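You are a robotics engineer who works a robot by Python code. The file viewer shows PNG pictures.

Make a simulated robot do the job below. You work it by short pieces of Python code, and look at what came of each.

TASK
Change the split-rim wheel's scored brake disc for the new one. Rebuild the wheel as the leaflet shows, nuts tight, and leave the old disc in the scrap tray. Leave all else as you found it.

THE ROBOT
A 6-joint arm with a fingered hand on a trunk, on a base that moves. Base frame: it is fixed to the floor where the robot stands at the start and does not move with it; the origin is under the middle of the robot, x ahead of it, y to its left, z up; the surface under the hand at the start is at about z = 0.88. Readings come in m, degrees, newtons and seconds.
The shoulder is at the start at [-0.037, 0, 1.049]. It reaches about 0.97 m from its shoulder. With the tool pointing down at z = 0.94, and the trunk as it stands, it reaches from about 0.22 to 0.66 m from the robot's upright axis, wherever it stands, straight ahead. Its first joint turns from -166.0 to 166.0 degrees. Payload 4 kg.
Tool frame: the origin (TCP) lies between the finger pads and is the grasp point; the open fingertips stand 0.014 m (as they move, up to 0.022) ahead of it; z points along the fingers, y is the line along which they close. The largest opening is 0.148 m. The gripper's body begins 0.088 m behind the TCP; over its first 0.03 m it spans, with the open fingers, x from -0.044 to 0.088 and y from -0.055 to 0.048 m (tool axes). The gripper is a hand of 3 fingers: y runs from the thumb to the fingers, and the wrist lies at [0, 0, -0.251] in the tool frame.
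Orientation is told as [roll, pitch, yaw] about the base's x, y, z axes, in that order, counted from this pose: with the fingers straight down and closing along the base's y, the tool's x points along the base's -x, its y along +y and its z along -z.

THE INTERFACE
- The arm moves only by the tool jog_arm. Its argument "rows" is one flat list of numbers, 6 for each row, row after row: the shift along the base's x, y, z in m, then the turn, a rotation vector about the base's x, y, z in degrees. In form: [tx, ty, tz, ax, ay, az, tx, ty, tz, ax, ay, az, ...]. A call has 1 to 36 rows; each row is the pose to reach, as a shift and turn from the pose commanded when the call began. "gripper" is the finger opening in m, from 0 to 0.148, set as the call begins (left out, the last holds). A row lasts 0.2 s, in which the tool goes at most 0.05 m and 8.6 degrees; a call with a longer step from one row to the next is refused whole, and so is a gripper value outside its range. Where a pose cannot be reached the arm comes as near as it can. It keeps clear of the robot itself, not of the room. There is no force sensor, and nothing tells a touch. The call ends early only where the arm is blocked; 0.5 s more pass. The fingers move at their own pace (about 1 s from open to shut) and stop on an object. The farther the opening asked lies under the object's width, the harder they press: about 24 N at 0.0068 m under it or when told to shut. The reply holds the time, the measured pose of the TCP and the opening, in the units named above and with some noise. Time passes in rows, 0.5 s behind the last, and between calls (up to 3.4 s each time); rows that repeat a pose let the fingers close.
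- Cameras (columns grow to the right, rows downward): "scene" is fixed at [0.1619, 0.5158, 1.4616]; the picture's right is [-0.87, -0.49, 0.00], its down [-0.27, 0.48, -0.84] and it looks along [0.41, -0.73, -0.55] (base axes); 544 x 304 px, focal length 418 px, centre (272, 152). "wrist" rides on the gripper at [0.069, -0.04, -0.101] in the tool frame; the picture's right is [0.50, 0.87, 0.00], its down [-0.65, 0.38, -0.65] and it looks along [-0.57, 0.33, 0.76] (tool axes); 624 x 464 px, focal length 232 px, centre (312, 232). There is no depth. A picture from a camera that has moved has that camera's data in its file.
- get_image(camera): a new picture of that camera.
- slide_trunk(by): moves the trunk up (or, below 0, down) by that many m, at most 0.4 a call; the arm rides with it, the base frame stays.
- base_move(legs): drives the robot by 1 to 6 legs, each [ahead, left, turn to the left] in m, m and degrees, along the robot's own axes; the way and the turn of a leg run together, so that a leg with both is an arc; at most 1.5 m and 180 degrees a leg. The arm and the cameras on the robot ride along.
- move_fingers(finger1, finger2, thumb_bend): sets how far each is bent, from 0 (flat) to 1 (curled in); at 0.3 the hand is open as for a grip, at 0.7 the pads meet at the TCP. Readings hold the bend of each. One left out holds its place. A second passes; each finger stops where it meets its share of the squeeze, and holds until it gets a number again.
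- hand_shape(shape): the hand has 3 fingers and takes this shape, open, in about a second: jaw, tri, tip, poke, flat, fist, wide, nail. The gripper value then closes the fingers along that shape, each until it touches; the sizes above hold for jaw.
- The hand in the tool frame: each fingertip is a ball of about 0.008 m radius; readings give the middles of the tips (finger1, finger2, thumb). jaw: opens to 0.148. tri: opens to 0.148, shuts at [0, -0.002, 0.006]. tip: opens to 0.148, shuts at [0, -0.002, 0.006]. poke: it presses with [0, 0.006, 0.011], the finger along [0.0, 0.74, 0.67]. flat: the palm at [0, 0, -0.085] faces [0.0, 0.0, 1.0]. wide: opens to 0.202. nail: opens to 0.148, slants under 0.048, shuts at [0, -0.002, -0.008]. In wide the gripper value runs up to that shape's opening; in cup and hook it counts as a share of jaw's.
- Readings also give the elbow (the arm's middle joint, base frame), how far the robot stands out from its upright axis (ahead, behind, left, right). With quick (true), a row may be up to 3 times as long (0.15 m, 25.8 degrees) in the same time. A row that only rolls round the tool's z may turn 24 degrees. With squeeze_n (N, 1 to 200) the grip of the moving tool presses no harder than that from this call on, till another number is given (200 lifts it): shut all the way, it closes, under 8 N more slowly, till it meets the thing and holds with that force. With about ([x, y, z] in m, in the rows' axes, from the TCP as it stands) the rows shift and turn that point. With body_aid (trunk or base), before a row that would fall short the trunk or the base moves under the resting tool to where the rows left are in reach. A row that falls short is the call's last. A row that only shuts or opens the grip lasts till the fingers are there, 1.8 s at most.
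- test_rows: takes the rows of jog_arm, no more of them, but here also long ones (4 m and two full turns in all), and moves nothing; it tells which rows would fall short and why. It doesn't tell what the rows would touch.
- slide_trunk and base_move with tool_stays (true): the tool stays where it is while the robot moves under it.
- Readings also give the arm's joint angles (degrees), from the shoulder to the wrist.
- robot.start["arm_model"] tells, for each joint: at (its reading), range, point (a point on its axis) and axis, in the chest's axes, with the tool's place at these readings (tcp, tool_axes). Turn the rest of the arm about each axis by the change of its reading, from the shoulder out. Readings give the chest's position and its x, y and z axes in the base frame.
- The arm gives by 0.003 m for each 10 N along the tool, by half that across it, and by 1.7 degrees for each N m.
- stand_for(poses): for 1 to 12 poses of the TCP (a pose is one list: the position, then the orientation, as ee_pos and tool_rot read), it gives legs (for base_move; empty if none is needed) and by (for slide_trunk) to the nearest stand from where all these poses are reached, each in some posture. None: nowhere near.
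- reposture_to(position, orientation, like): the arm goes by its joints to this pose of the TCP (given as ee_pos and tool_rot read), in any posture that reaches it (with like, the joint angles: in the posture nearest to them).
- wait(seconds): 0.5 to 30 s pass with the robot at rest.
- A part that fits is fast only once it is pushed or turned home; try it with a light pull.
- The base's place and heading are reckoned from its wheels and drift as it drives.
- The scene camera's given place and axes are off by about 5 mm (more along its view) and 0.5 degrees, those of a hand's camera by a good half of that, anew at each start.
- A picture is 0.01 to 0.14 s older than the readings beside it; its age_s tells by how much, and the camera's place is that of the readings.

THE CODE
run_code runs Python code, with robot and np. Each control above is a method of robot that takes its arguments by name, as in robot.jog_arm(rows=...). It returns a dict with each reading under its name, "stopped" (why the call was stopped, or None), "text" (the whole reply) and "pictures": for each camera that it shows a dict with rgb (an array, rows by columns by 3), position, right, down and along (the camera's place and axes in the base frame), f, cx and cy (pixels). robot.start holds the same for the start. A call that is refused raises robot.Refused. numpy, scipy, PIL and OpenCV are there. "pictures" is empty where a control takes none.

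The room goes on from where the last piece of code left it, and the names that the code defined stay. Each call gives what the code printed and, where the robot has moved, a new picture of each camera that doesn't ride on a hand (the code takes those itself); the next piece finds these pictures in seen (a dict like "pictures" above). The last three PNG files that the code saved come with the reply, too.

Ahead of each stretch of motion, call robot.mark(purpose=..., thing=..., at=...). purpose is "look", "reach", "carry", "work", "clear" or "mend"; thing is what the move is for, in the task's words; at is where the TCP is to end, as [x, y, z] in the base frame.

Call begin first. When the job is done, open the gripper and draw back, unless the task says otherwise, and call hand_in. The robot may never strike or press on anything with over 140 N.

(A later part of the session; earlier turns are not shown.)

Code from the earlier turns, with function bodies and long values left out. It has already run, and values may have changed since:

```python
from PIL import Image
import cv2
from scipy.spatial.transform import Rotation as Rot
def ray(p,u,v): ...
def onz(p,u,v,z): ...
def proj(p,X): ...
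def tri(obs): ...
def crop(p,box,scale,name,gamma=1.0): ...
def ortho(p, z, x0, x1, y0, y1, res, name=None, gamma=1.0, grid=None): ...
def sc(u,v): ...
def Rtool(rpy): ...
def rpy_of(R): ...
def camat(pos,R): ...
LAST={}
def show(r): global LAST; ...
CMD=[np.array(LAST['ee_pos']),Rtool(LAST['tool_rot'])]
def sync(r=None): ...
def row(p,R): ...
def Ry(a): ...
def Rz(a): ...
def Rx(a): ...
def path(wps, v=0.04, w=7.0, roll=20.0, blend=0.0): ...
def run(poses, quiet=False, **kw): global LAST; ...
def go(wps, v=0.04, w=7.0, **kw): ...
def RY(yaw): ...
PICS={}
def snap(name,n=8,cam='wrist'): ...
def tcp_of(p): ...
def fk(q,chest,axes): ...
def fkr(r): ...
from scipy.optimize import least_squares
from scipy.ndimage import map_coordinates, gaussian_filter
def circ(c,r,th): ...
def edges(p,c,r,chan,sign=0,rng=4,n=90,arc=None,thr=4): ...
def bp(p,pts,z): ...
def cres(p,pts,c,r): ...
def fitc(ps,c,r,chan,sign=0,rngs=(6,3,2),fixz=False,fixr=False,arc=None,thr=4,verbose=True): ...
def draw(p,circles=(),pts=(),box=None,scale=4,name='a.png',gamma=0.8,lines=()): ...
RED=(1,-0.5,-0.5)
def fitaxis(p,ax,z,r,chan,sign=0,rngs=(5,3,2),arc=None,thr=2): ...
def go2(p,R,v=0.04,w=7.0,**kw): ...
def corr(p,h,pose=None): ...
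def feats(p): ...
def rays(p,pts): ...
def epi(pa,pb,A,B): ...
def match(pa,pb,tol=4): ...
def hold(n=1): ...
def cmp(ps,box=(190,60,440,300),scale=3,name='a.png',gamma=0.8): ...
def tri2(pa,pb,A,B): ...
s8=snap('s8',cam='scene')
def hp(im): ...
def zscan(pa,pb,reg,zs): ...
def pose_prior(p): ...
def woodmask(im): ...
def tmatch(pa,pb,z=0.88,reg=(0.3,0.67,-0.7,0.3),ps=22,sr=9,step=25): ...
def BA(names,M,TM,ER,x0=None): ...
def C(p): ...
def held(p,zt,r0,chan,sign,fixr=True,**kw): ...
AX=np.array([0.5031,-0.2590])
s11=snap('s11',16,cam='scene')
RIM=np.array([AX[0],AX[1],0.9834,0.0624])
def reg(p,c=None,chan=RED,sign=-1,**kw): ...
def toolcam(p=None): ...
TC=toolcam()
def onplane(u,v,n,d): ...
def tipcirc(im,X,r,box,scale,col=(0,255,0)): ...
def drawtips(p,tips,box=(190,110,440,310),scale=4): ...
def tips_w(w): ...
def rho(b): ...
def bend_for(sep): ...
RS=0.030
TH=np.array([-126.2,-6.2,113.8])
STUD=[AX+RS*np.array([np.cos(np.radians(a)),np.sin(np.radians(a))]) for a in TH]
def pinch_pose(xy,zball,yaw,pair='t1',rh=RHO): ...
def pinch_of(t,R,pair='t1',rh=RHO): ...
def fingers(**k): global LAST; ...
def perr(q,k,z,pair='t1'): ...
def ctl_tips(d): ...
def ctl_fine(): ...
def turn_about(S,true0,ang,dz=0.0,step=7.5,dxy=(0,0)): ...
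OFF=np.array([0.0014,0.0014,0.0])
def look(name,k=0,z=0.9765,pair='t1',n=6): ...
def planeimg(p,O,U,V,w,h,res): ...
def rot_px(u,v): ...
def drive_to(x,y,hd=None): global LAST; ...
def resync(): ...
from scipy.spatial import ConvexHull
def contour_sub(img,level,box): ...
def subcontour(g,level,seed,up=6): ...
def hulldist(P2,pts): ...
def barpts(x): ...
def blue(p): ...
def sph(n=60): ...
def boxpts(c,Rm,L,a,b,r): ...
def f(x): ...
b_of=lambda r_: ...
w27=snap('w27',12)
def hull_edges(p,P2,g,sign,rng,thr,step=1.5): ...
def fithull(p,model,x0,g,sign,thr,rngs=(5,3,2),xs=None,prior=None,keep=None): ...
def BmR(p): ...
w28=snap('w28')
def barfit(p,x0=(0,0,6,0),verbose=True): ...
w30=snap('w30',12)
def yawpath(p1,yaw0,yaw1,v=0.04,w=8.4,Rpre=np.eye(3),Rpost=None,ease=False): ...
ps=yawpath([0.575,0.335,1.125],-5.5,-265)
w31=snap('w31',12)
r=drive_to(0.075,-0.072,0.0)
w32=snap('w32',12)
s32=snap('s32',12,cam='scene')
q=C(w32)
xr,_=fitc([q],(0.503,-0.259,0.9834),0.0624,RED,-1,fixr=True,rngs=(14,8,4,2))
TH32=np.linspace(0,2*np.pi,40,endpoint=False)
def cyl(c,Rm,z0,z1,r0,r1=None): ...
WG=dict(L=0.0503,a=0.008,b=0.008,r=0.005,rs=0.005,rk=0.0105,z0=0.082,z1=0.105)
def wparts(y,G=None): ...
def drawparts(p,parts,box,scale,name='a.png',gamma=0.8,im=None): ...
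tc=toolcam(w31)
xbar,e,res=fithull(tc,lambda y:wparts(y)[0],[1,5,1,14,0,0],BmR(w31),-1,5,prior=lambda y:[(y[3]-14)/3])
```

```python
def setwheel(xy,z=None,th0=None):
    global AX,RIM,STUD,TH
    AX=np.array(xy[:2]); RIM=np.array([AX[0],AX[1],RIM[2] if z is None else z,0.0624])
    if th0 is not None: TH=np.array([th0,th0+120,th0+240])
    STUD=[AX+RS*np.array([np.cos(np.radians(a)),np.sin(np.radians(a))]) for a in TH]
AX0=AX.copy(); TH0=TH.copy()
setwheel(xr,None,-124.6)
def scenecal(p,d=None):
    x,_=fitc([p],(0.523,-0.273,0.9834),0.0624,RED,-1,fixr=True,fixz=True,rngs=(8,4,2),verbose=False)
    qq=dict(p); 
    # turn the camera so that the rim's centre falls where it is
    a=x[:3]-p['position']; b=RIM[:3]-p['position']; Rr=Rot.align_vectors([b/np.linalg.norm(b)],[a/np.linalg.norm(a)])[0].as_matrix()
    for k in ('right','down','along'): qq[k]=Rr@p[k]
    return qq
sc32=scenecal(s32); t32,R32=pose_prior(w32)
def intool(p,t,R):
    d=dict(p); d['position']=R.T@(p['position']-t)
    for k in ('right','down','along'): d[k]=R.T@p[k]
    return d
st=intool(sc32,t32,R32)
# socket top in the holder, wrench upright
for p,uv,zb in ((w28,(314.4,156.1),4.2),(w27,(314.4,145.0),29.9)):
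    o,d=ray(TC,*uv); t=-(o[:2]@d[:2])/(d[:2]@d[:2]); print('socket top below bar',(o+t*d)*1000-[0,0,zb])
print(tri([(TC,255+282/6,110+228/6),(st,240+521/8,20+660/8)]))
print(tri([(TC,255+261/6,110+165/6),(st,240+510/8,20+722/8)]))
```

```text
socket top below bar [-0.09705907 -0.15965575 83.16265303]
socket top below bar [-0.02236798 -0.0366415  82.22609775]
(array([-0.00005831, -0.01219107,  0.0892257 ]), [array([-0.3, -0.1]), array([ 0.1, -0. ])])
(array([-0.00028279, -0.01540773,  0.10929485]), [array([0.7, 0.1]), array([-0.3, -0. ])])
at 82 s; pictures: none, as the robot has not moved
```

```python
def hull_edges_rgb(p,P2,rng,thr,step=1.0,skip=None):
    G=gaussian_filter(p['rgb'].astype(float),(0.5,0.5,0))
    h=ConvexHull(P2); V=P2[h.vertices]; V=np.vstack([V,V[:1]]); seg=np.diff(V,axis=0); L=np.linalg.norm(seg,axis=1); cum=np.r_[0,np.cumsum(L)]
    s=np.arange(-rng,rng+0.01,0.1); pts=[]; cen=V.mean(0)
    for a in np.arange(0,cum[-1],step):
        i=min(np.searchsorted(cum,a,side='right')-1,len(L)-1); x=V[i]+seg[i]*(a-cum[i])/L[i]; nn=np.array([seg[i,1],-seg[i,0]])/L[i]; nn*=np.sign(nn@(x-cen))
        if skip is not None and skip(x): continue
        qq=x[None]+s[:,None]*nn[None]
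        if qq.min()<2 or qq[:,0].max()>G.shape[1]-2 or qq[:,1].max()>G.shape[0]-2: continue
        val=np.stack([map_coordinates(G[...,c],[qq[:,1]-0.5,qq[:,0]-0.5],order=1) for c in range(3)],-1)
        d=np.linalg.norm(np.gradient(gaussian_filter(val,(4,0)),0.1,axis=0),axis=1)
        pk=[j for j in range(3,len(s)-3) if d[j]>thr and d[j]>=d[j-1] and d[j]>d[j+1]]
        if pk: pts.append(qq[min(pk,key=lambda j:abs(s[j]))])
    return np.array(pts).reshape(-1,2)
def fitwrench(p,y0,free=(),rngs=(4,2.5,1.5),verbose=True,sock=True):
    tc=toolcam(p); y=np.r_[y0[:6],[WG[k]*1000 for k in free]]; g=gaussian_filter(BmR(p),0.5)
    GG=lambda y:dict(WG,**{k:y[6+i]*1e-3 for i,k in enumerate(free)})
    for rng in rngs:
        B,S,K=[proj(tc,P) for P in wparts(y,GG(y))]
        eb=hull_edges(tc,B,g,-1,rng,5)
        vt=proj(tc,wparts(y,GG(y))[2][:40].mean(0))[1]
        es=hull_edges_rgb(tc,S,rng,6,skip=lambda x:x[1]<vt+10 or x[1]>186)
        ek=hull_edges_rgb(tc,K,rng,6,skip=lambda x:x[1]>vt+3) if sock else np.zeros((0,2))
        def f(y):
            B,S,K=[proj(tc,P) for P in wparts(y,GG(y))]
            return np.r_[hulldist(B,eb)*0.7,hulldist(S,es),hulldist(K,ek)]
        s=least_squares(f,y,loss='cauchy',f_scale=0.3,diff_step=None); y=s.x
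    c=y[:3]*1e-3; Rm=Rot.from_rotvec(y[3:6],degrees=True).as_matrix(); tip=c+Rm@[0,0,GG(y)['z1']]
    if verbose: print('  wrench',np.round(y,2),'tip',np.round(tip*1000,1),len(eb),len(es),len(ek),'res',round(float(np.median(np.abs(s.fun))),2))
    return y
WG.update(z0=0.083,z1=0.104)
y=fitwrench(w31,[0.8,4.7,2.3,11.0,-0.5,-2],free=('rs','rk','z0','z1','a','b','r'))
y=fitwrench(w31,[0.8,4.7,2.3,11.0,-0.5,-2],free=('rs','rk','z0','a','b','r'))
for i,k in enumerate(('rs','rk','z0','a','b','r')): WG[k]=y[6+i]*1e-3
WY=y[:6]
a=drawparts(toolcam(w31),wparts(WY),(255,110,415,290),5,name=None)
b=drawparts(st,wparts(WY),(280,50,340,125),12,name=None)
Image.fromarray(np.hstack([a,b])).save('a.png')
```

```text
wrench [  0.27   5.78   5.05  11.68  -0.57  -0.55   4.93   9.8   85.14 105.8    7.99   9.08   5.53] tip [ -0.9 -15.6 108.7] 236 56 65 res 0.09
  wrench [ 0.35  5.64  4.74 11.95 -0.2  -0.74  4.9   9.71 83.87  7.93  9.05  5.48] tip [ -0.1 -15.9 106.5] 235 56 65 res 0.09
at 82 s; pictures: a.png
```

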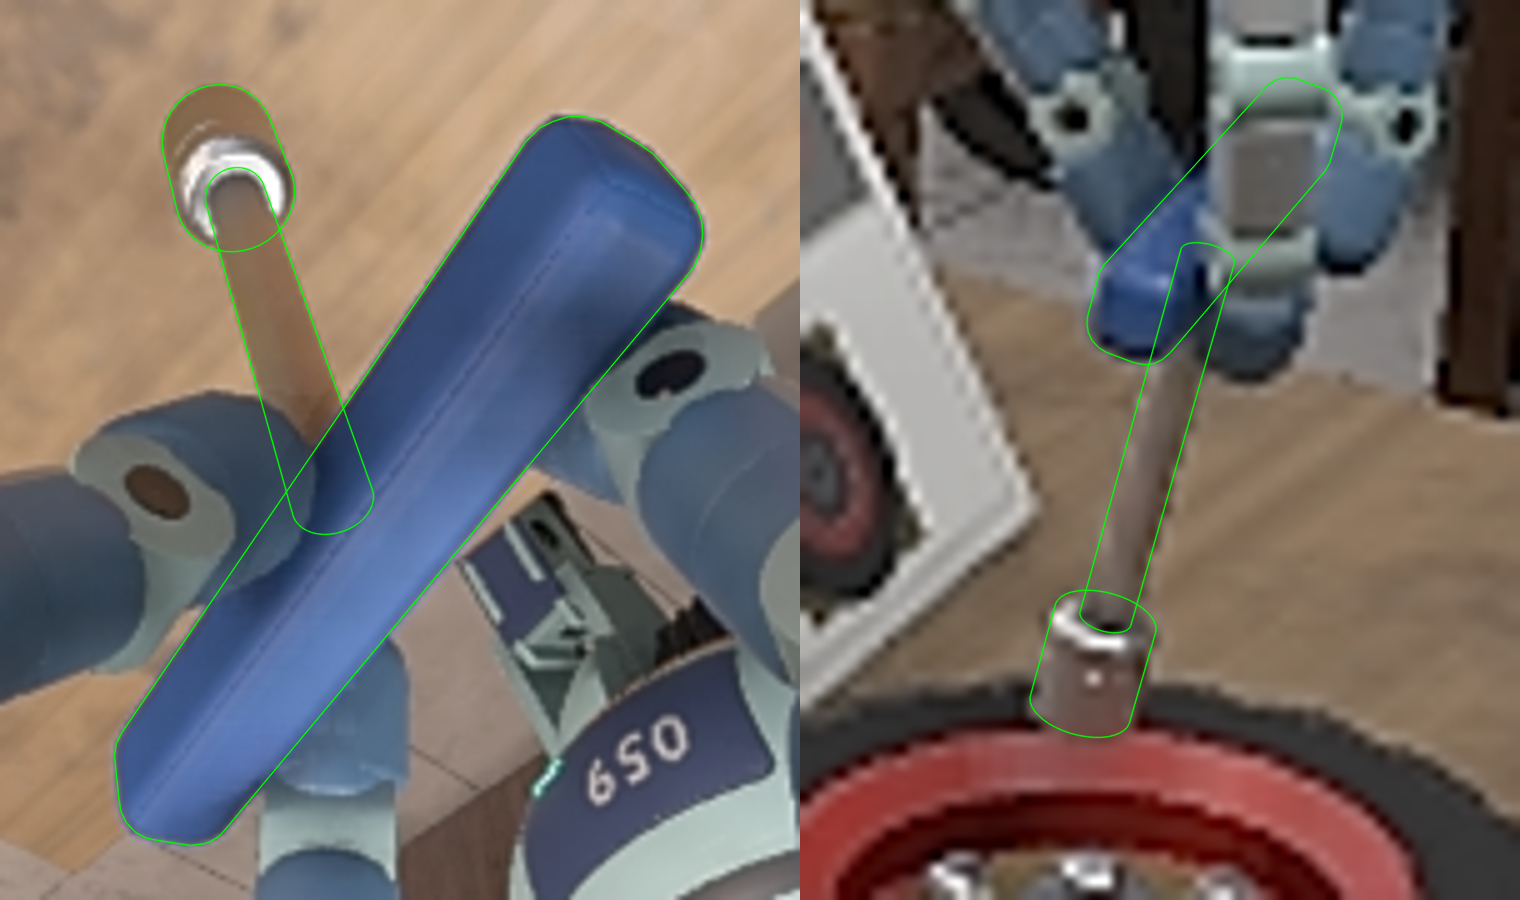

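```python
WG.update(z0=0.0845,z1=0.105,rk=0.00975,rs=0.0049,a=0.008,b=0.009,r=0.0055)
WYP=fitwrench(w31,WY)
def wT(y):
    Rm=Rot.from_rotvec(y[3:6],degrees=True).as_matrix(); return y[:3]*1e-3+Rm@[0,0,WG['z1']],Rm
def wpose(xy,z,psi,y=None):
    tip,Rm=wT(WYP if y is None else y); R=RY(psi)@Rm.T
    return np.array([xy[0],xy[1],z])-R@tip+OFF,R
def wlook(name,k,show_=True,n=8,upd=False):
    global WCUR
    p=snap(name,n); qq=reg(p); y=fitwrench(p,WCUR); WCUR=y; tip,Rm=wT(y)
    T=qq['tcp']+qq['R']@tip; Rw=qq['R']@Rm; rpy=rpy_of(Rw)
    print('  socket-stud mm',np.round((T[:2]-STUD[k])*1000,2),'z %.4f'%T[2],'lean',np.round(np.degrees(Rw[:2,2]),1),'psi %.1f'%rpy[2],'cmd-true',np.round((CMD[0]-qq['tcp'])*1000,1))
    qq['tip']=T; qq['Rw']=Rw; qq['y']=y; qq['psi']=rpy[2]
    if show_:
        parts=[qq['tcp']+P@qq['R'].T for P in wparts(y)]
        im=draw(qq,pts=[[*s,0.977] for s in STUD],box=(230,70,420,240),scale=6,name=None); drawparts(qq,parts[2:],(230,70,420,240),6,im=im)
    return qq
WCUR=WYP.copy(); OFF=np.zeros(3); PSI=-274.6
p1,R1=wpose(STUD[0],1.0,PSI); p2,R2=wpose(STUD[0],0.983,PSI)
robot.mark(purpose='carry',thing='T-handle wrench onto nut 1',at=[float(x) for x in p2-[0,0,0.015]])
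r=go([(p1,R1,0.012),(p2,R2,0.005)],w=4)
q=wlook('w33',0)
```

```text
wrench [ 0.32  5.71  4.86 11.8  -0.4  -0.66] tip [ -0.5 -15.8 107.6] 236 56 65 res 0.1
t 84.0 stopped None pos [0.4972, -0.2779, 1.0917] rot [11.7, 0.5, 85.0] w 0.021 bend [0.56, 0.57, 0.69]
   q [25.5, 22.7, 0.0, 89.8, -2.0, 73.1, 160.6] base [0.0755, -0.0615, 0.4] trunk [-0.299, 0.018] out [0.528, 0.26, 0.352, 0.317]
   err mm [-0.9 -0.6  0.1] deg [-0.  -0.1  0.2] w 0.021
reg shift mm [ 0.43  1.09 -0.07] tcp [ 0.4976 -0.2759  1.0919] n 74 res 0.08
  wrench [ 0.42  5.56  4.55 11.78 -0.43 -0.84] tip [ -0.5 -15.9 107.3] 221 55 65 res 0.14
  socket-stud mm [-0.14  1.35] z 0.9836 lean [0.1 0. ] psi 85.8 cmd-true [ 0.5 -1.5 -0.3]
at 84 s; pictures: scene, a.png
```

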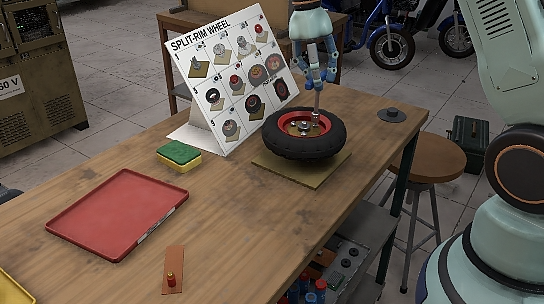

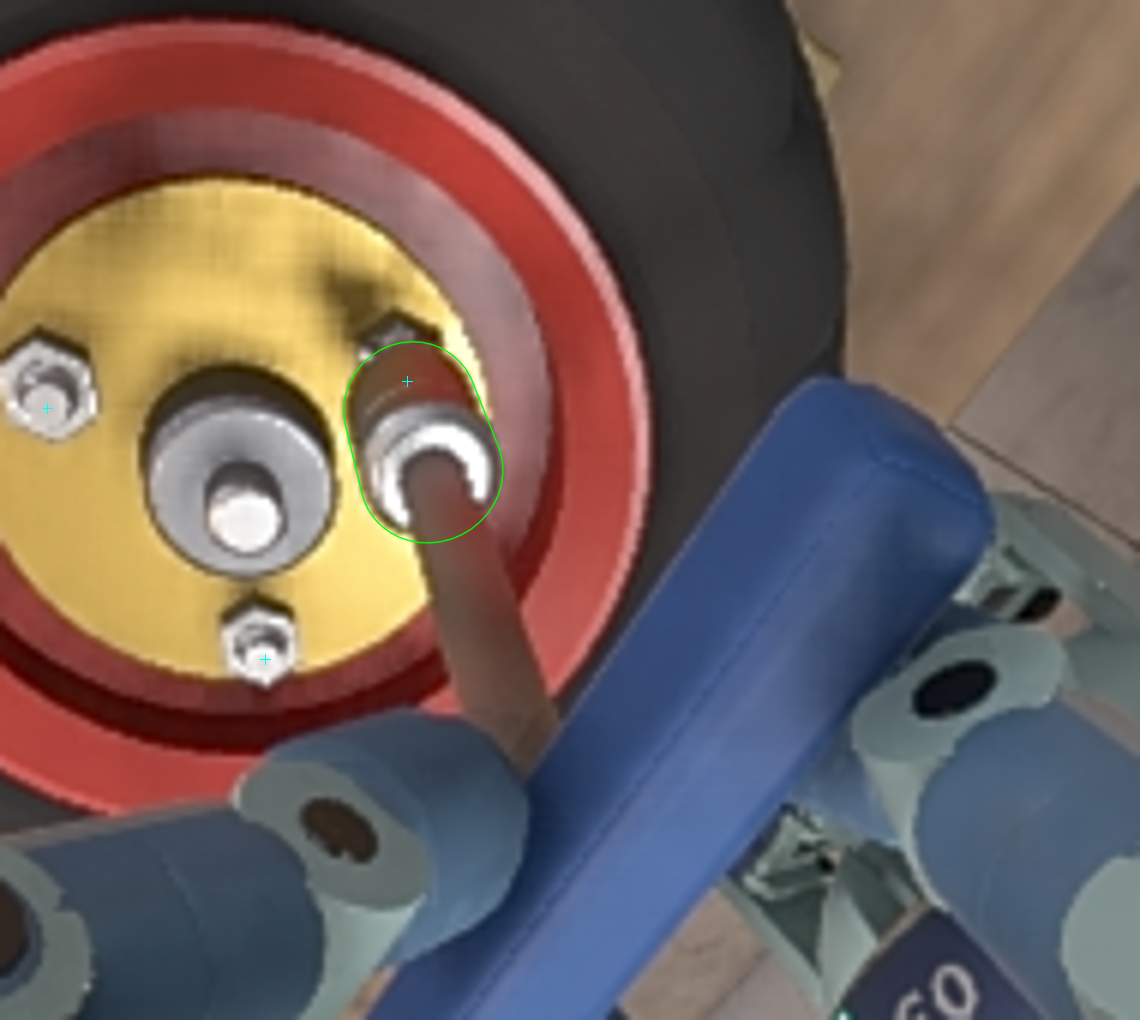

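```python
OFF=OFF-np.r_[q['tip'][:2]-STUD[0],0.0003]
p2,R2=wpose(STUD[0],0.9705,PSI)
r=go([(p2,R2,0.0032)],quiet=True)
q=wlook('w34',0)
```

```text
err mm [ 0.   2.3 -1.4] deg [-0.1 -0.1  0.2] w 0.021
reg shift mm [-0.14  0.46  0.43] tcp [ 0.4978 -0.2763  1.0785] n 71 res 0.11
  wrench [ 0.47  5.6   4.67 11.69 -0.19 -0.76] tip [ -0.  -15.7 107.5] 227 53 65 res 0.14
  socket-stud mm [-0.26  0.37] z 0.9700 lean [-0.  -0.3] psi 85.7 cmd-true [ 0.5 -2.4  0.3]
at 85 s; pictures: scene, a.png
```

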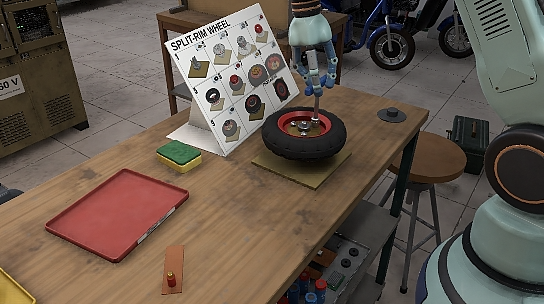

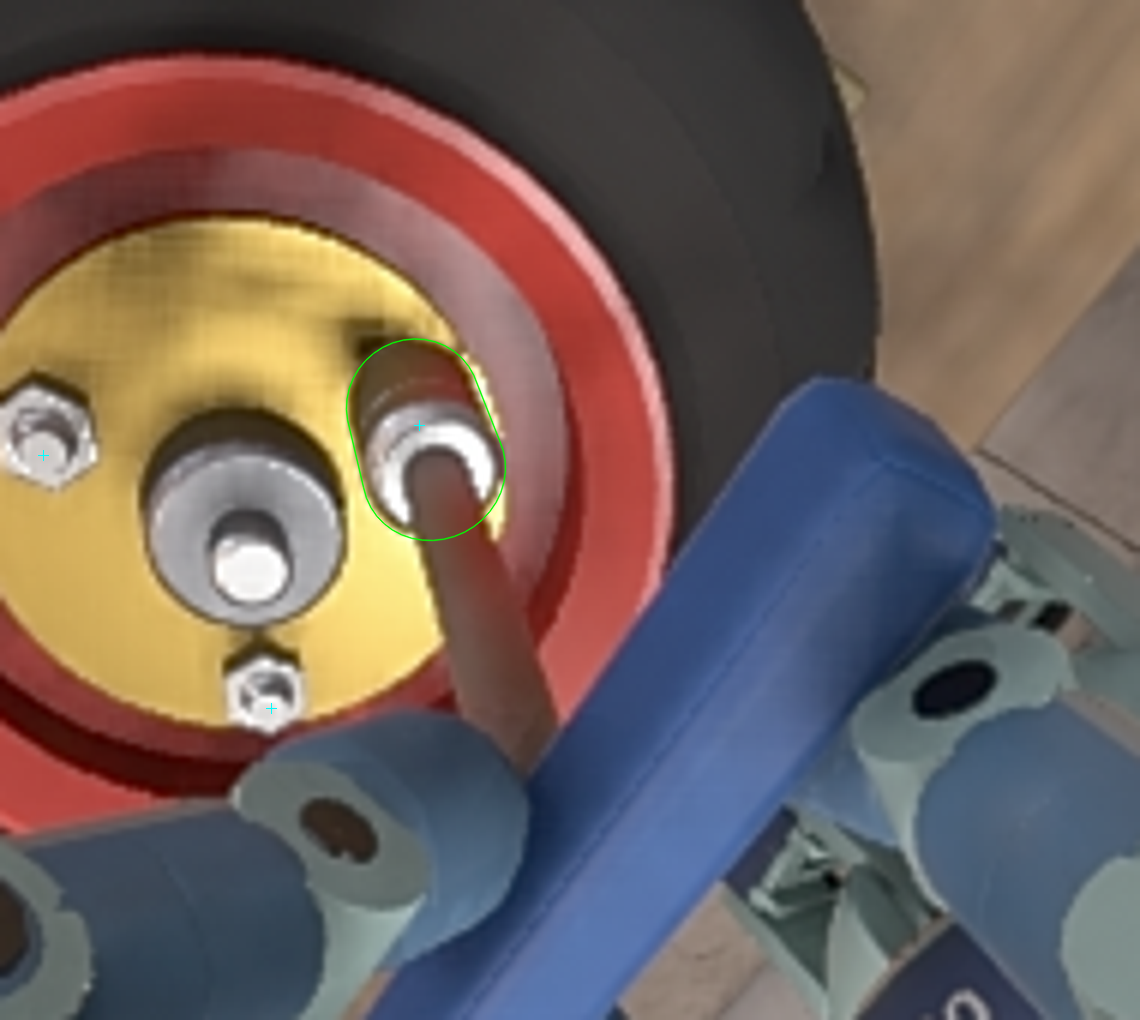

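```python
def wturn(k,psi0,psi1,z0,z1,step=8.0):
    n=max(1,int(np.ceil(abs(psi1-psi0)/step)))
    return [wpose(STUD[k],z0+(z1-z0)*i/n,psi0+(psi1-psi0)*i/n) for i in range(1,n+1)]
robot.mark(purpose='work',thing='wheel nut 1',at=[float(x) for x in wpose(STUD[0],0.9672,PSI+40)[0]])
r=run([wpose(STUD[0],0.9672,PSI)]+wturn(0,PSI,PSI+40,0.9672,0.9672,step=5),quiet=True); PSI+=40; print(r['fingertips'],r['bend'])
q=wlook('w35',0); print(PSI%360)
```

```text
err mm [-0.5  1.2 -0.5] deg [-0.1 -0.1 -0.1] w 0.0211
[[0.0226, 0.0188, 0.0131], [-0.0243, 0.0174, 0.0125], [-0.0008, -0.007, 0.0033]] [0.56, 0.57, 0.69]
reg shift mm [0.02 0.9  0.44] tcp [ 0.4962 -0.2725  1.0756] n 80 res 0.08
  wrench [ 0.21  5.9   4.48 11.98 -0.44  1.68] tip [ -0.3 -15.9 107.2] 238 56 66 res 0.14
  socket-stud mm [-0.25  0.23] z 0.9674 lean [ 0.3 -0.2] psi 123.0 cmd-true [ 0.7 -1.8 -0.1]
125.39999999999998
at 87 s; pictures: scene, a.png
```

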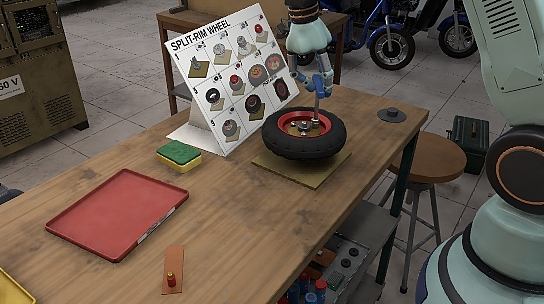

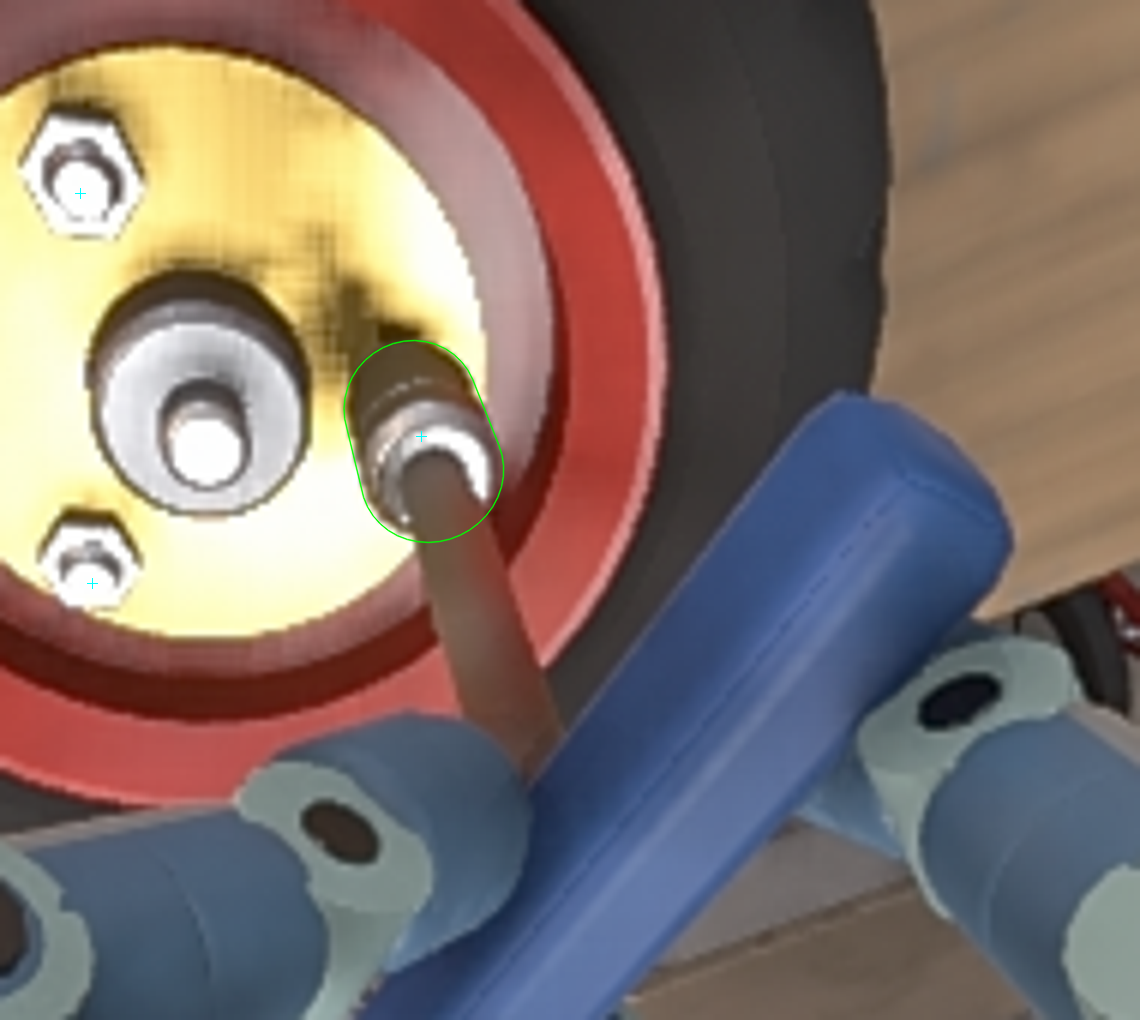

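```python
r=run(wturn(0,PSI,42,0.9672,0.9682,step=8.2),quiet=True); PSI=42; print(r['joint angles'],r['fingertips'])
q=wlook('w36',0,show_=False)
r=run(wturn(0,PSI,PSI-4,0.9682,0.972)+wturn(0,PSI-4,PSI-4,0.972,0.978)+wturn(0,PSI-4,PSI-4,0.978,0.986)+wturn(0,PSI-4,PSI-4,0.986,0.994),quiet=True); PSI-=4
q=wlook('w37',0); s37=snap('s37',16,cam='scene')
a=draw(s11,box=(280,108,330,140),scale=16,name=None,gamma=0.7); b=draw(s37,box=(280,108,330,140),scale=16,name=None,gamma=0.7); Image.fromarray(np.hstack([a,b])).save('b.png')
```

```text
err mm [ 1.  -0.1  0.1] deg [0.1 0.1 0.1] w 0.021
[30.2, 24.5, 0.0, 89.9, 6.5, 72.1, -164.0] [[0.0226, 0.0188, 0.0131], [-0.0226, 0.0174, 0.0121], [-0.0008, -0.007, 0.0033]]
reg shift mm [0.   0.77 0.11] tcp [ 0.497  -0.282   1.0762] n 50 res 0.08
  wrench [ 0.29  5.84  4.48 11.32 -0.27  0.72] tip [ -0.1 -14.8 107.4] 240 55 65 res 0.14
  socket-stud mm [-0.37  0.26] z 0.9681 lean [-0.7  0.3] psi 40.7 cmd-true [-0.7 -1.1  0.2]
   err mm [-1.3 -1.7  1.4] deg [-0.   0.2  0. ] w 0.0209
reg shift mm [ 0.99  0.76 -0.52] tcp [ 0.4956 -0.2843  1.1034] n 60 res 0.09
  wrench [ 0.19  5.89  4.58 11.87 -0.18  0.45] tip [ -0.1 -15.7 107.3] 237 55 65 res 0.14
  socket-stud mm [-1.07 -2.41] z 0.9952 lean [-0.5 -0.2] psi 37.0 cmd-true [ 0.4  0.9 -1.1]
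at 96 s; pictures: scene, a.png, b.png
```

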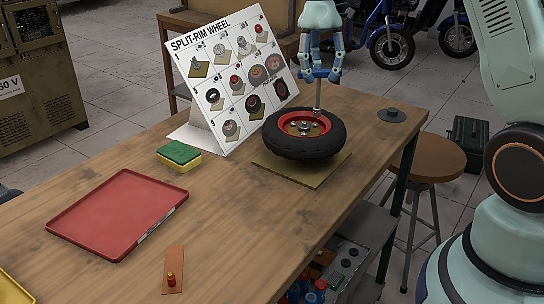

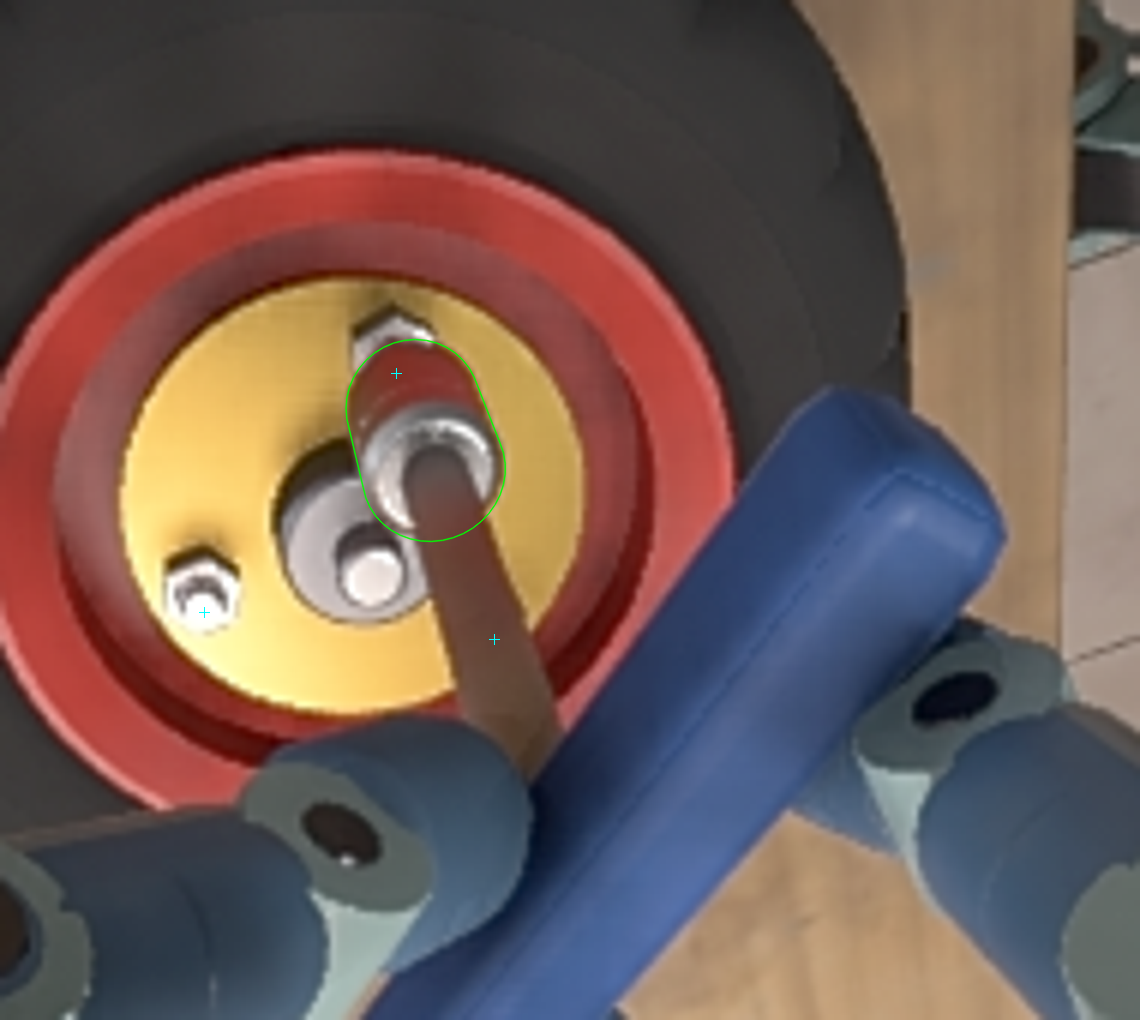

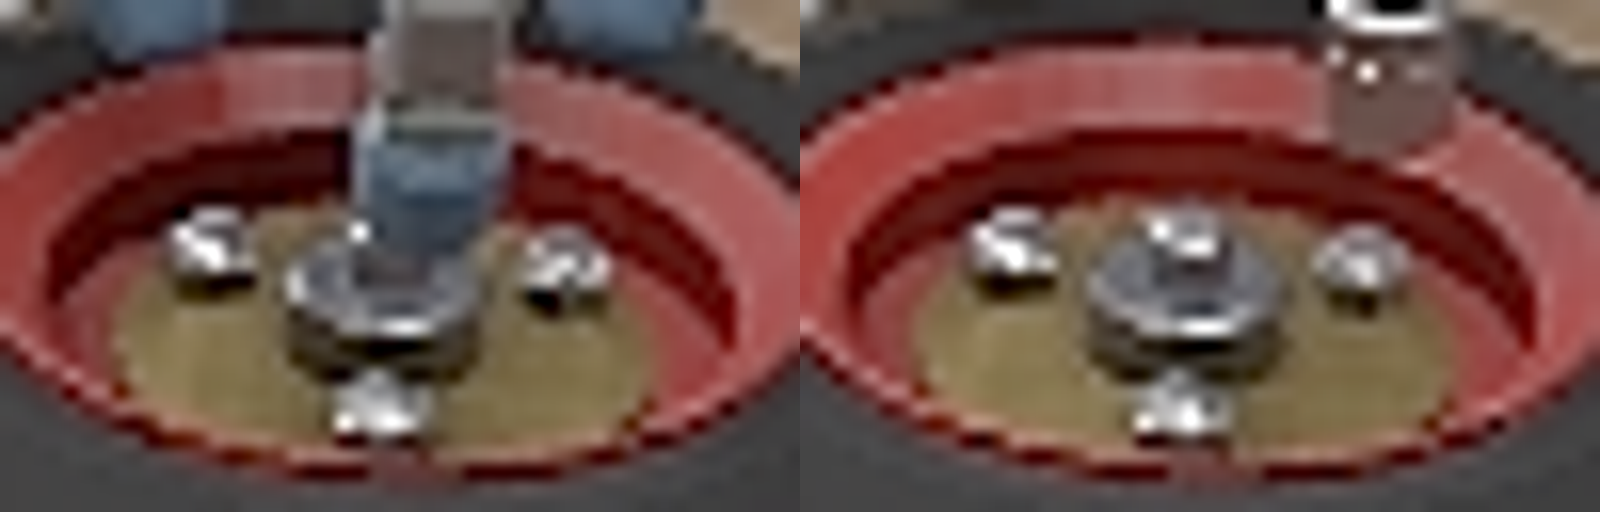

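```python
def wmove(xy0,xy1,z0,z1,psi0,psi1,step=17.0,nmin=1,ease=True):
    n=max(nmin,int(np.ceil(abs(psi1-psi0)/step))+(2 if ease else 0)); 
    w=np.ones(n)
    if ease and n>=6: w[0]=w[-1]=0.35; w[1]=w[-2]=0.7
    f=np.cumsum(w)/w.sum()
    return [wpose(np.array(xy0)+(np.array(xy1)-np.array(xy0))*a,z0+(z1-z0)*a,psi0+(psi1-psi0)*a) for a in f]
NUTPSI={0:PSI}; TURNED={0:315.0,1:0.0,2:0.0}
robot.mark(purpose='carry',thing='T-handle wrench onto nut 2',at=[float(x) for x in wpose(STUD[1],0.968,-274.6)[0]])
OFF=np.array([0.0003,-0.0012,0])
ps=wmove(STUD[0],STUD[1],0.998,0.998,PSI,-274.6); PSI=-274.6
r=run(ps+[wpose(STUD[1],0.99,PSI),wpose(STUD[1],0.984,PSI)],quick=True,quiet=True); print(r['fingertips'],r['joint angles'])
q=wlook('w38',1,n=16)
ortho(q,0.9735,AX[0]-0.045,AX[0]+0.045,AX[1]-0.045,AX[1]+0.045,0.0001,'b.png',gamma=1.2,grid=0.01)
```

```text
err mm [ 0.6  0.1 -1.1] deg [-0.   0.   0.1] w 0.0208
[[0.0226, 0.0188, 0.0131], [-0.0226, 0.0174, 0.0121], [-0.0008, -0.007, 0.0033]] [21.2, 28.2, 0.0, 80.3, -1.5, 77.4, 164.7]
reg shift mm [-0.07  2.17 -0.75] tcp [ 0.5462 -0.2536  1.0916] n 58 res 0.09
  wrench [ 0.2   5.87  4.81 11.67 -0.3   0.37] tip [ -0.3 -15.4 107.6] 238 56 66 res 0.15
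  socket-stud mm [0.76 1.34] z 0.9831 lean [-0.1 -0.1] psi 84.5 cmd-true [-0.8 -2.7  1. ]
at 101 s; pictures: scene, a.png, b.png
```

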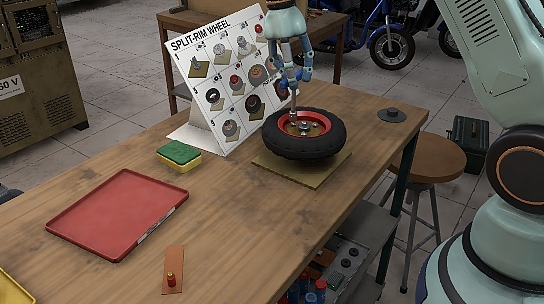

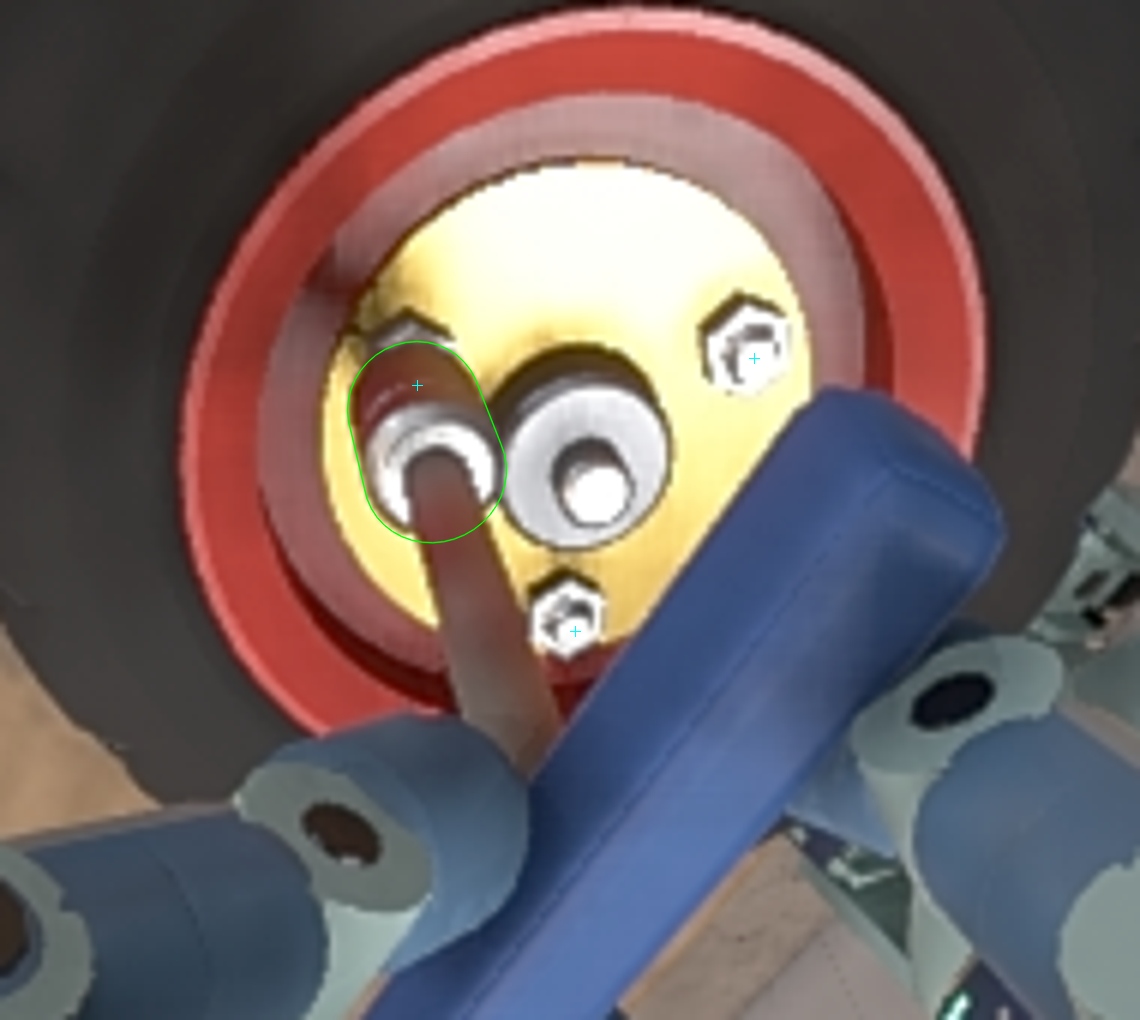

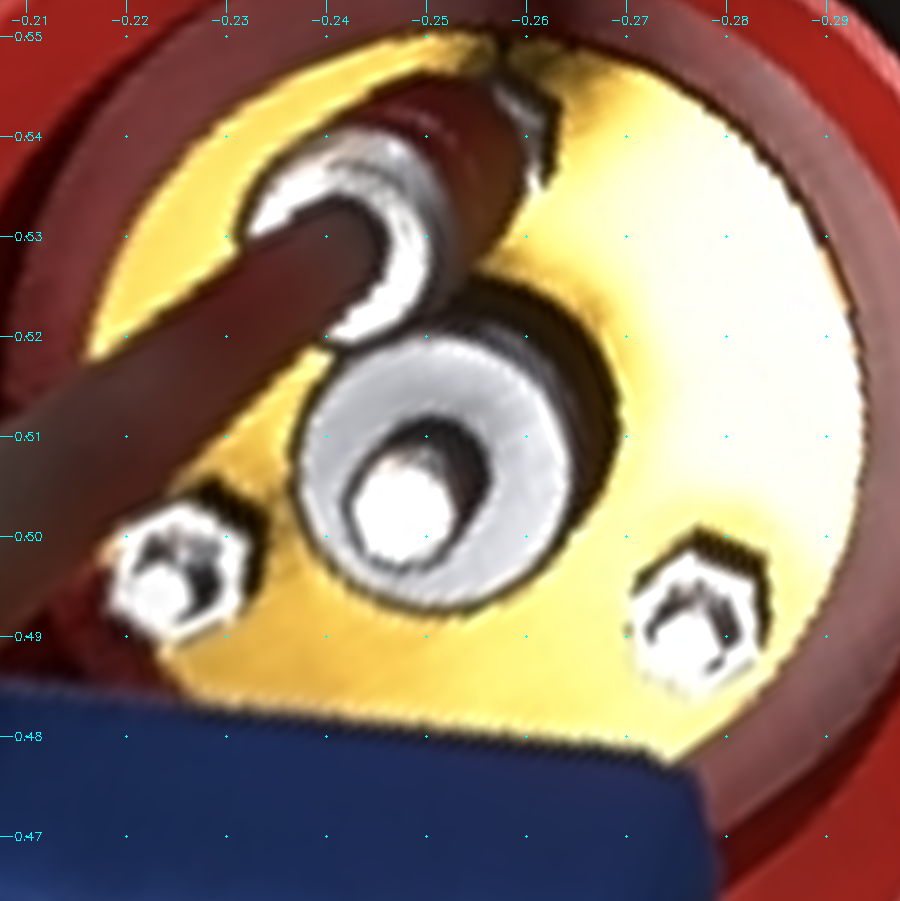

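```python
def correct(q,k,gain=1.0):
    global OFF
    OFF=OFF-gain*np.r_[q['tip'][:2]-STUD[k],0]
def down(k,psi,z0,z1,v=0.004):
    n=int(np.ceil(abs(z1-z0)/v)); return [wpose(STUD[k],z0+(z1-z0)*i/n,psi) for i in range(1,n+1)]
def stroke(k,psi0,psi1,z=0.9685,slow=0):
    sg=np.sign(psi1-psi0); ps=[]
    if slow: ps+=wturn(k,psi0,psi0+sg*slow,z,z,step=6); psi0+=sg*slow
    return ps+wmove(STUD[k],STUD[k],z,z,psi0,psi1,step=14)
correct(q,1)
robot.mark(purpose='work',thing='wheel nut 2',at=[float(x) for x in wpose(STUD[1],0.9685,42)[0]])
r=run(down(1,PSI,0.984,0.9685),quiet=True)
q=wlook('w39',1,show_=False)
assert q['tip'][2]<0.9705
r=run(stroke(1,PSI,42,slow=30),quick=True,quiet=True); PSI=42
q=wlook('w40',1,show_=False); OFF_END=OFF.copy()
```

```text
err mm [-0.5 -0.3  0.1] deg [ 0.1 -0.2  0.1] w 0.0208
reg shift mm [ 1.01  1.48 -0.9 ] tcp [ 0.5448 -0.2561  1.0761] n 53 res 0.09
  wrench [ 0.24  5.95  4.84 11.99 -0.57  0.26] tip [ -0.8 -15.9 107.5] 234 55 65 res 0.14
  socket-stud mm [-0.04 -0.61] z 0.9676 lean [0.2 0.2] psi 84.6 cmd-true [-0.2 -1.4  1. ]
   err mm [-1.   0.4  0.3] deg [-0.  -0.2 -0.1] w 0.021
reg shift mm [0.56 1.34 0.36] tcp [ 0.5427 -0.2606  1.0778] n 66 res 0.09
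  wrench [ 0.75  3.98  3.84 10.49 -1.04  2.57] tip [ -0.7 -15.2 107.1] 237 51 65 res 0.13
  socket-stud mm [-0.09 -0.65] z 0.9698 lean [-0.4  1.2] psi 38.6 cmd-true [-0.1 -1.4 -0.7]
at 108 s; pictures: scene
```

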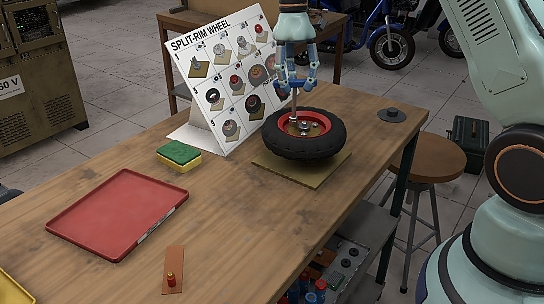

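```python
cnt=[41]
def nm(): cnt[0]+=1; return 'w%d'%cnt[0]
def unwrap(a,near): return near+((a-near+180)%360-180)
def lift_and_go(k0,k1,psi_to,zup=0.989,back=-4,zend=None,zs=0.9685):
    global PSI
    ps=wturn(k0,PSI,PSI+back,zs,zs+0.003)+down(k0,PSI+back,zs+0.003,zup,v=0.007); PSI+=back
    ps+=wmove(STUD[k0],STUD[k1],zup,zup,PSI,psi_to,step=19); PSI=psi_to
    if zend is not None: ps+=down(k1,PSI,zup,zend,v=0.007)
    return run(ps,quick=True,quiet=True)
def refit(q,k):
    """take over the wrench's present seat in the hand and aim the socket at the stud"""
    global WYP,OFF
    WYP=q['y'].copy(); OFF=np.r_[(CMD[0]-q['tcp'])[:2],0]
TURNED[1]=313; al=unwrap(q['psi'],PSI)-4-300
lift_and_go(1,1,al,zup=0.986)
q=wlook(nm(),1,show_=False); refit(q,1)
r=run(down(1,PSI,0.986,0.9685),quiet=True)
q=wlook(nm(),1,show_=False); assert q['tip'][2]<0.9712
r=run(stroke(1,PSI,42),quick=True,quiet=True); PSI=42
q=wlook(nm(),1,show_=False); e=unwrap(q['psi'],PSI); TURNED[1]+=e-4-al; NUTPSI[1]=e-4; NUTPSI[0]=36.7
robot.mark(purpose='carry',thing='T-handle wrench onto nut 3',at=[float(x) for x in wpose(STUD[2],0.968,-274.6)[0]])
lift_and_go(1,2,-274.6,zup=0.997,zend=0.984)
q=wlook(nm(),2,n=16); refit(q,2); print(TURNED)
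s45=snap('s45',16,cam='scene')
a=draw(s8,box=(280,108,330,140),scale=16,name=None,gamma=0.7); b=draw(s45,box=(280,108,330,140),scale=16,name=None,gamma=0.7); Image.fromarray(np.hstack([a,b])).save('c.png')
ortho(q,0.9735,AX[0]-0.045,AX[0]+0.045,AX[1]-0.045,AX[1]+0.045,0.0001,'b.png',gamma=1.2,grid=0.01);
```

```text
err mm [0.7 2.1 0.5] deg [0.2 0.1 0.1] w 0.0211
reg shift mm [-0.67  0.13  0.17] tcp [ 0.5449 -0.2545  1.0948] n 53 res 0.1
  wrench [ 0.8   4.22  3.78 10.94 -0.46  2.29] tip [  0.4 -15.7 106.9] 225 57 66 res 0.14
  socket-stud mm [-0.23 -1.16] z 0.9870 lean [-1.  -0.1] psi 91.8 cmd-true [-0.3 -2.  -0.2]
   err mm [1.7 0.4 4.9] deg [-0.2  0.   0.3] w 0.0211
reg shift mm [-0.52 -0.04 -0.74] tcp [ 0.5437 -0.2551  1.0803] n 53 res 0.1
  wrench [ 1.    5.84  2.03 11.26 -0.52  2.2 ] tip [  0.4 -14.7 105. ] 229 53 66 res 0.14
  socket-stud mm [-0.33 -2.15] z 0.9745 lean [ 0.2 -0. ] psi 94.9 cmd-true [-0.8 -0.2 -3.9]
Traceback (most recent call last):
  File "code58", line 19, in <module>
    q=wlook(nm(),1,show_=False); assert q['tip'][2]<0.9712
                                        ^^^^^^^^^^^^^^^^^^
AssertionError
at 114 s; pictures: scene
```

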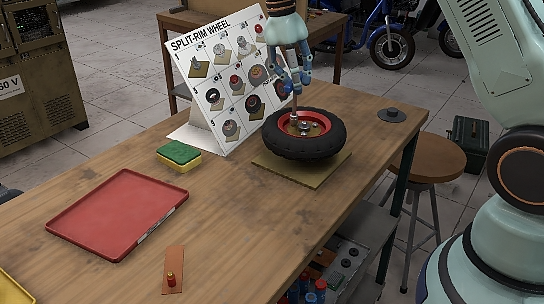

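```python
robot.mark(purpose='mend',thing='wheel nut 2',at=[float(x) for x in wpose(STUD[1],0.9685,PSI)[0]])
correct(q,1,0.9)
r=run([(CMD[0]+[0,0,0.004],CMD[1]),(CMD[0]+[0,0,0.008],CMD[1]),wpose(STUD[1],0.977,PSI)],quiet=True)
q=wlook(nm(),1)
```

```text
err mm [ 0.6 -0.6  0.9] deg [0.1 0.2 0.2] w 0.0177
reg shift mm [-0.19  0.48 -0.84] tcp [ 0.5426 -0.2535  1.0851] n 50 res 0.09
  wrench [ 1.52  0.4  -4.5   9.09  0.21  1.47] tip [  2.1 -16.2  99.2] 264 53 59 res 0.17
  socket-stud mm [ 1.16 -1.48] z 0.9847 lean [-2.  -0.7] psi 95.7 cmd-true [ 0.6  0.1 -0.2]
at 115 s; pictures: scene, a.png
```

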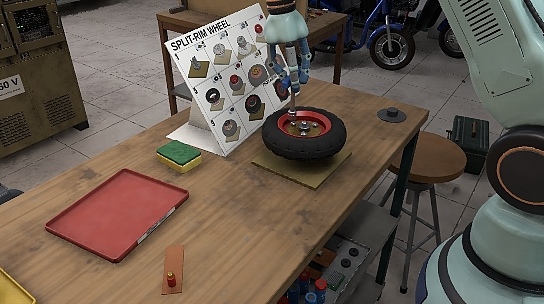

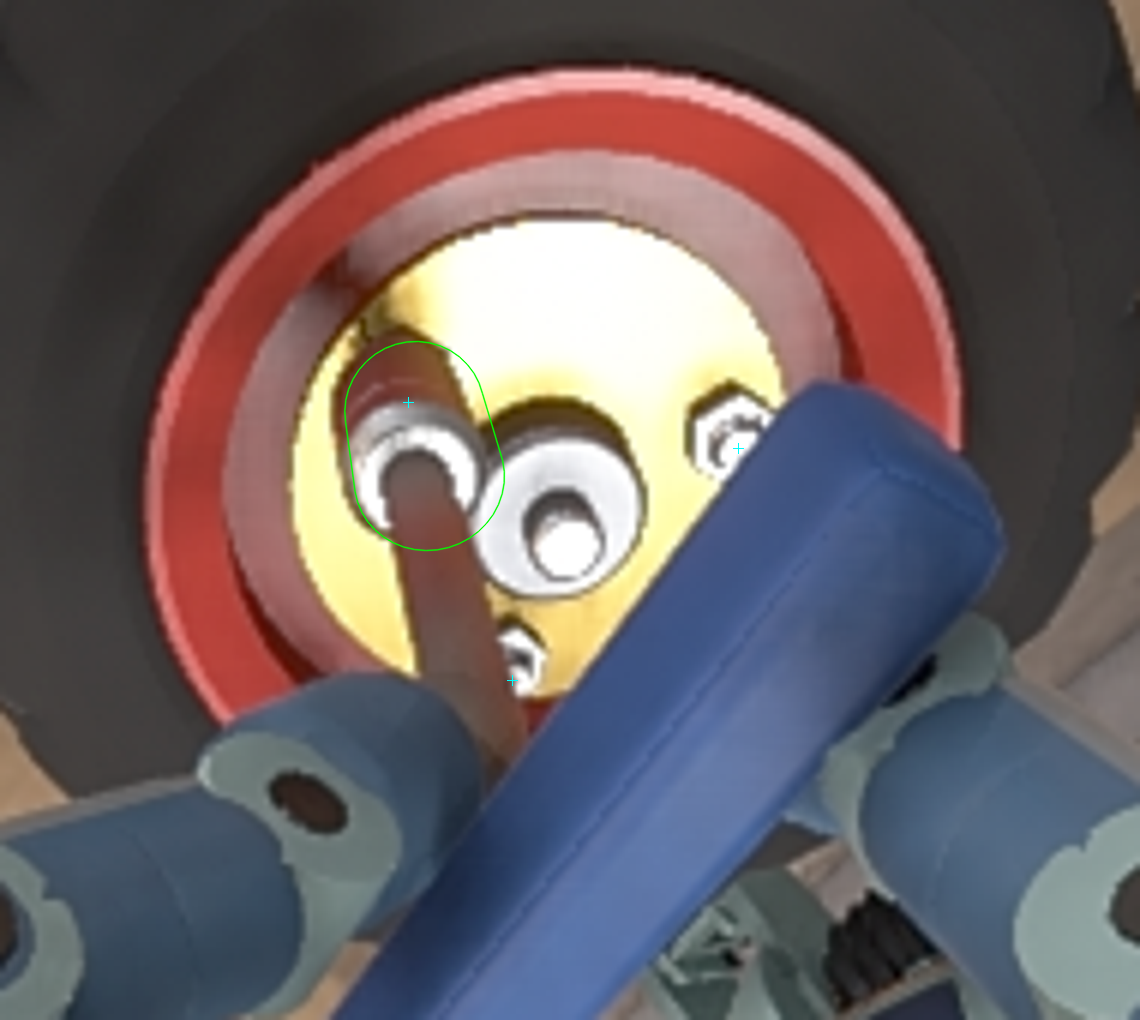

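```python
print(LAST['fingertips'],LAST['bend'])
def fitwrench2(p,y0,verbose=True):
    """bar first, then a scan over the lean, then all together"""
    tc=toolcam(p); g=BmR(p)
    yb,e,res=fithull(tc,lambda y:wparts(y)[0],y0[:6],g,-1,5,rngs=(9,5,3),prior=lambda y:[(y[3]-y0[3])/1.5])
    best=None
    G=gaussian_filter(p['rgb'].astype(float),(0.7,0.7,0)); gy,gx=np.gradient(G,axis=(0,1)); mag=np.minimum(np.sqrt((gx**2+gy**2).sum(2)),25)
    for dr in np.arange(-6,6.1,0.4):
        for dp in np.arange(-3,3.1,0.5):
            y=yb+[0,0,0,dr,dp,0]; c=y[:3]*1e-3; Rm=Rot.from_rotvec(y[3:6],degrees=True).as_matrix(); sc_=0
            for z0,z1,r_,sel in ((0.03,WG['z0'],WG['rs'],1),(WG['z0'],WG['z1'],WG['rk'],0)):
                P2=proj(tc,cyl(c,Rm,z0,z1,r_)); V=P2[ConvexHull(P2).vertices]; V=np.vstack([V,V[:1]]); cum=np.r_[0,np.cumsum(np.linalg.norm(np.diff(V,axis=0),axis=1))]
                a=np.linspace(0,cum[-1],60); U=np.stack([np.interp(a,cum,V[:,0]),np.interp(a,cum,V[:,1])],-1)
                sc_+=map_coordinates(mag,[U[:,1]-0.5,U[:,0]-0.5],order=1).mean()
            if best is None or sc_>best[0]: best=(sc_,y)
    return fitwrench(p,best[1],rngs=(2.5,1.5,1.5),verbose=verbose)
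def wlook(name,k,show_=True,n=8,p=None):
    global WCUR
    p=snap(name,n) if p is None else p
    qq=reg(p); y=fitwrench2(p,WCUR); WCUR=y; tip,Rm=wT(y)
    T=qq['tcp']+qq['R']@tip; Rw=qq['R']@Rm; rpy=rpy_of(Rw)
    print('  socket-stud mm',np.round((T[:2]-STUD[k])*1000,2),'z %.4f'%T[2],'lean',np.round(np.degrees(Rw[:2,2]),1),'psi %.1f'%rpy[2],'cmd-true',np.round((CMD[0]-qq['tcp'])*1000,1),'bend',LAST['bend'])
    qq['tip']=T; qq['Rw']=Rw; qq['y']=y; qq['psi']=rpy[2]
    if show_:
        parts=[qq['tcp']+P@qq['R'].T for P in wparts(y)]; box=(220,80,440,310)
        im=draw(qq,pts=[[*s,0.977] for s in STUD],box=box,scale=5,name=None); drawparts(qq,parts,box,5,im=im)
    return qq
q=wlook(None,1,p=PICS['w%d'%cnt[0]])
```

```text
[[0.022, 0.0121, 0.0122], [-0.0196, 0.0108, 0.0133], [0.0005, -0.0111, 0.0075]] [0.59, 0.6, 0.69]
reg shift mm [-0.19  0.48 -0.84] tcp [ 0.5426 -0.2535  1.0851] n 50 res 0.09
  wrench [ 1.5   0.39 -4.53 10.31 -0.07  1.64] tip [  1.6 -18.4  98.8] 266 53 67 res 0.15
  socket-stud mm [ 3.35 -0.74] z 0.9846 lean [-0.8 -0.3] psi 95.5 cmd-true [ 0.6  0.1 -0.2] bend [0.59, 0.6, 0.69]
at 115 s; pictures: a.png
```

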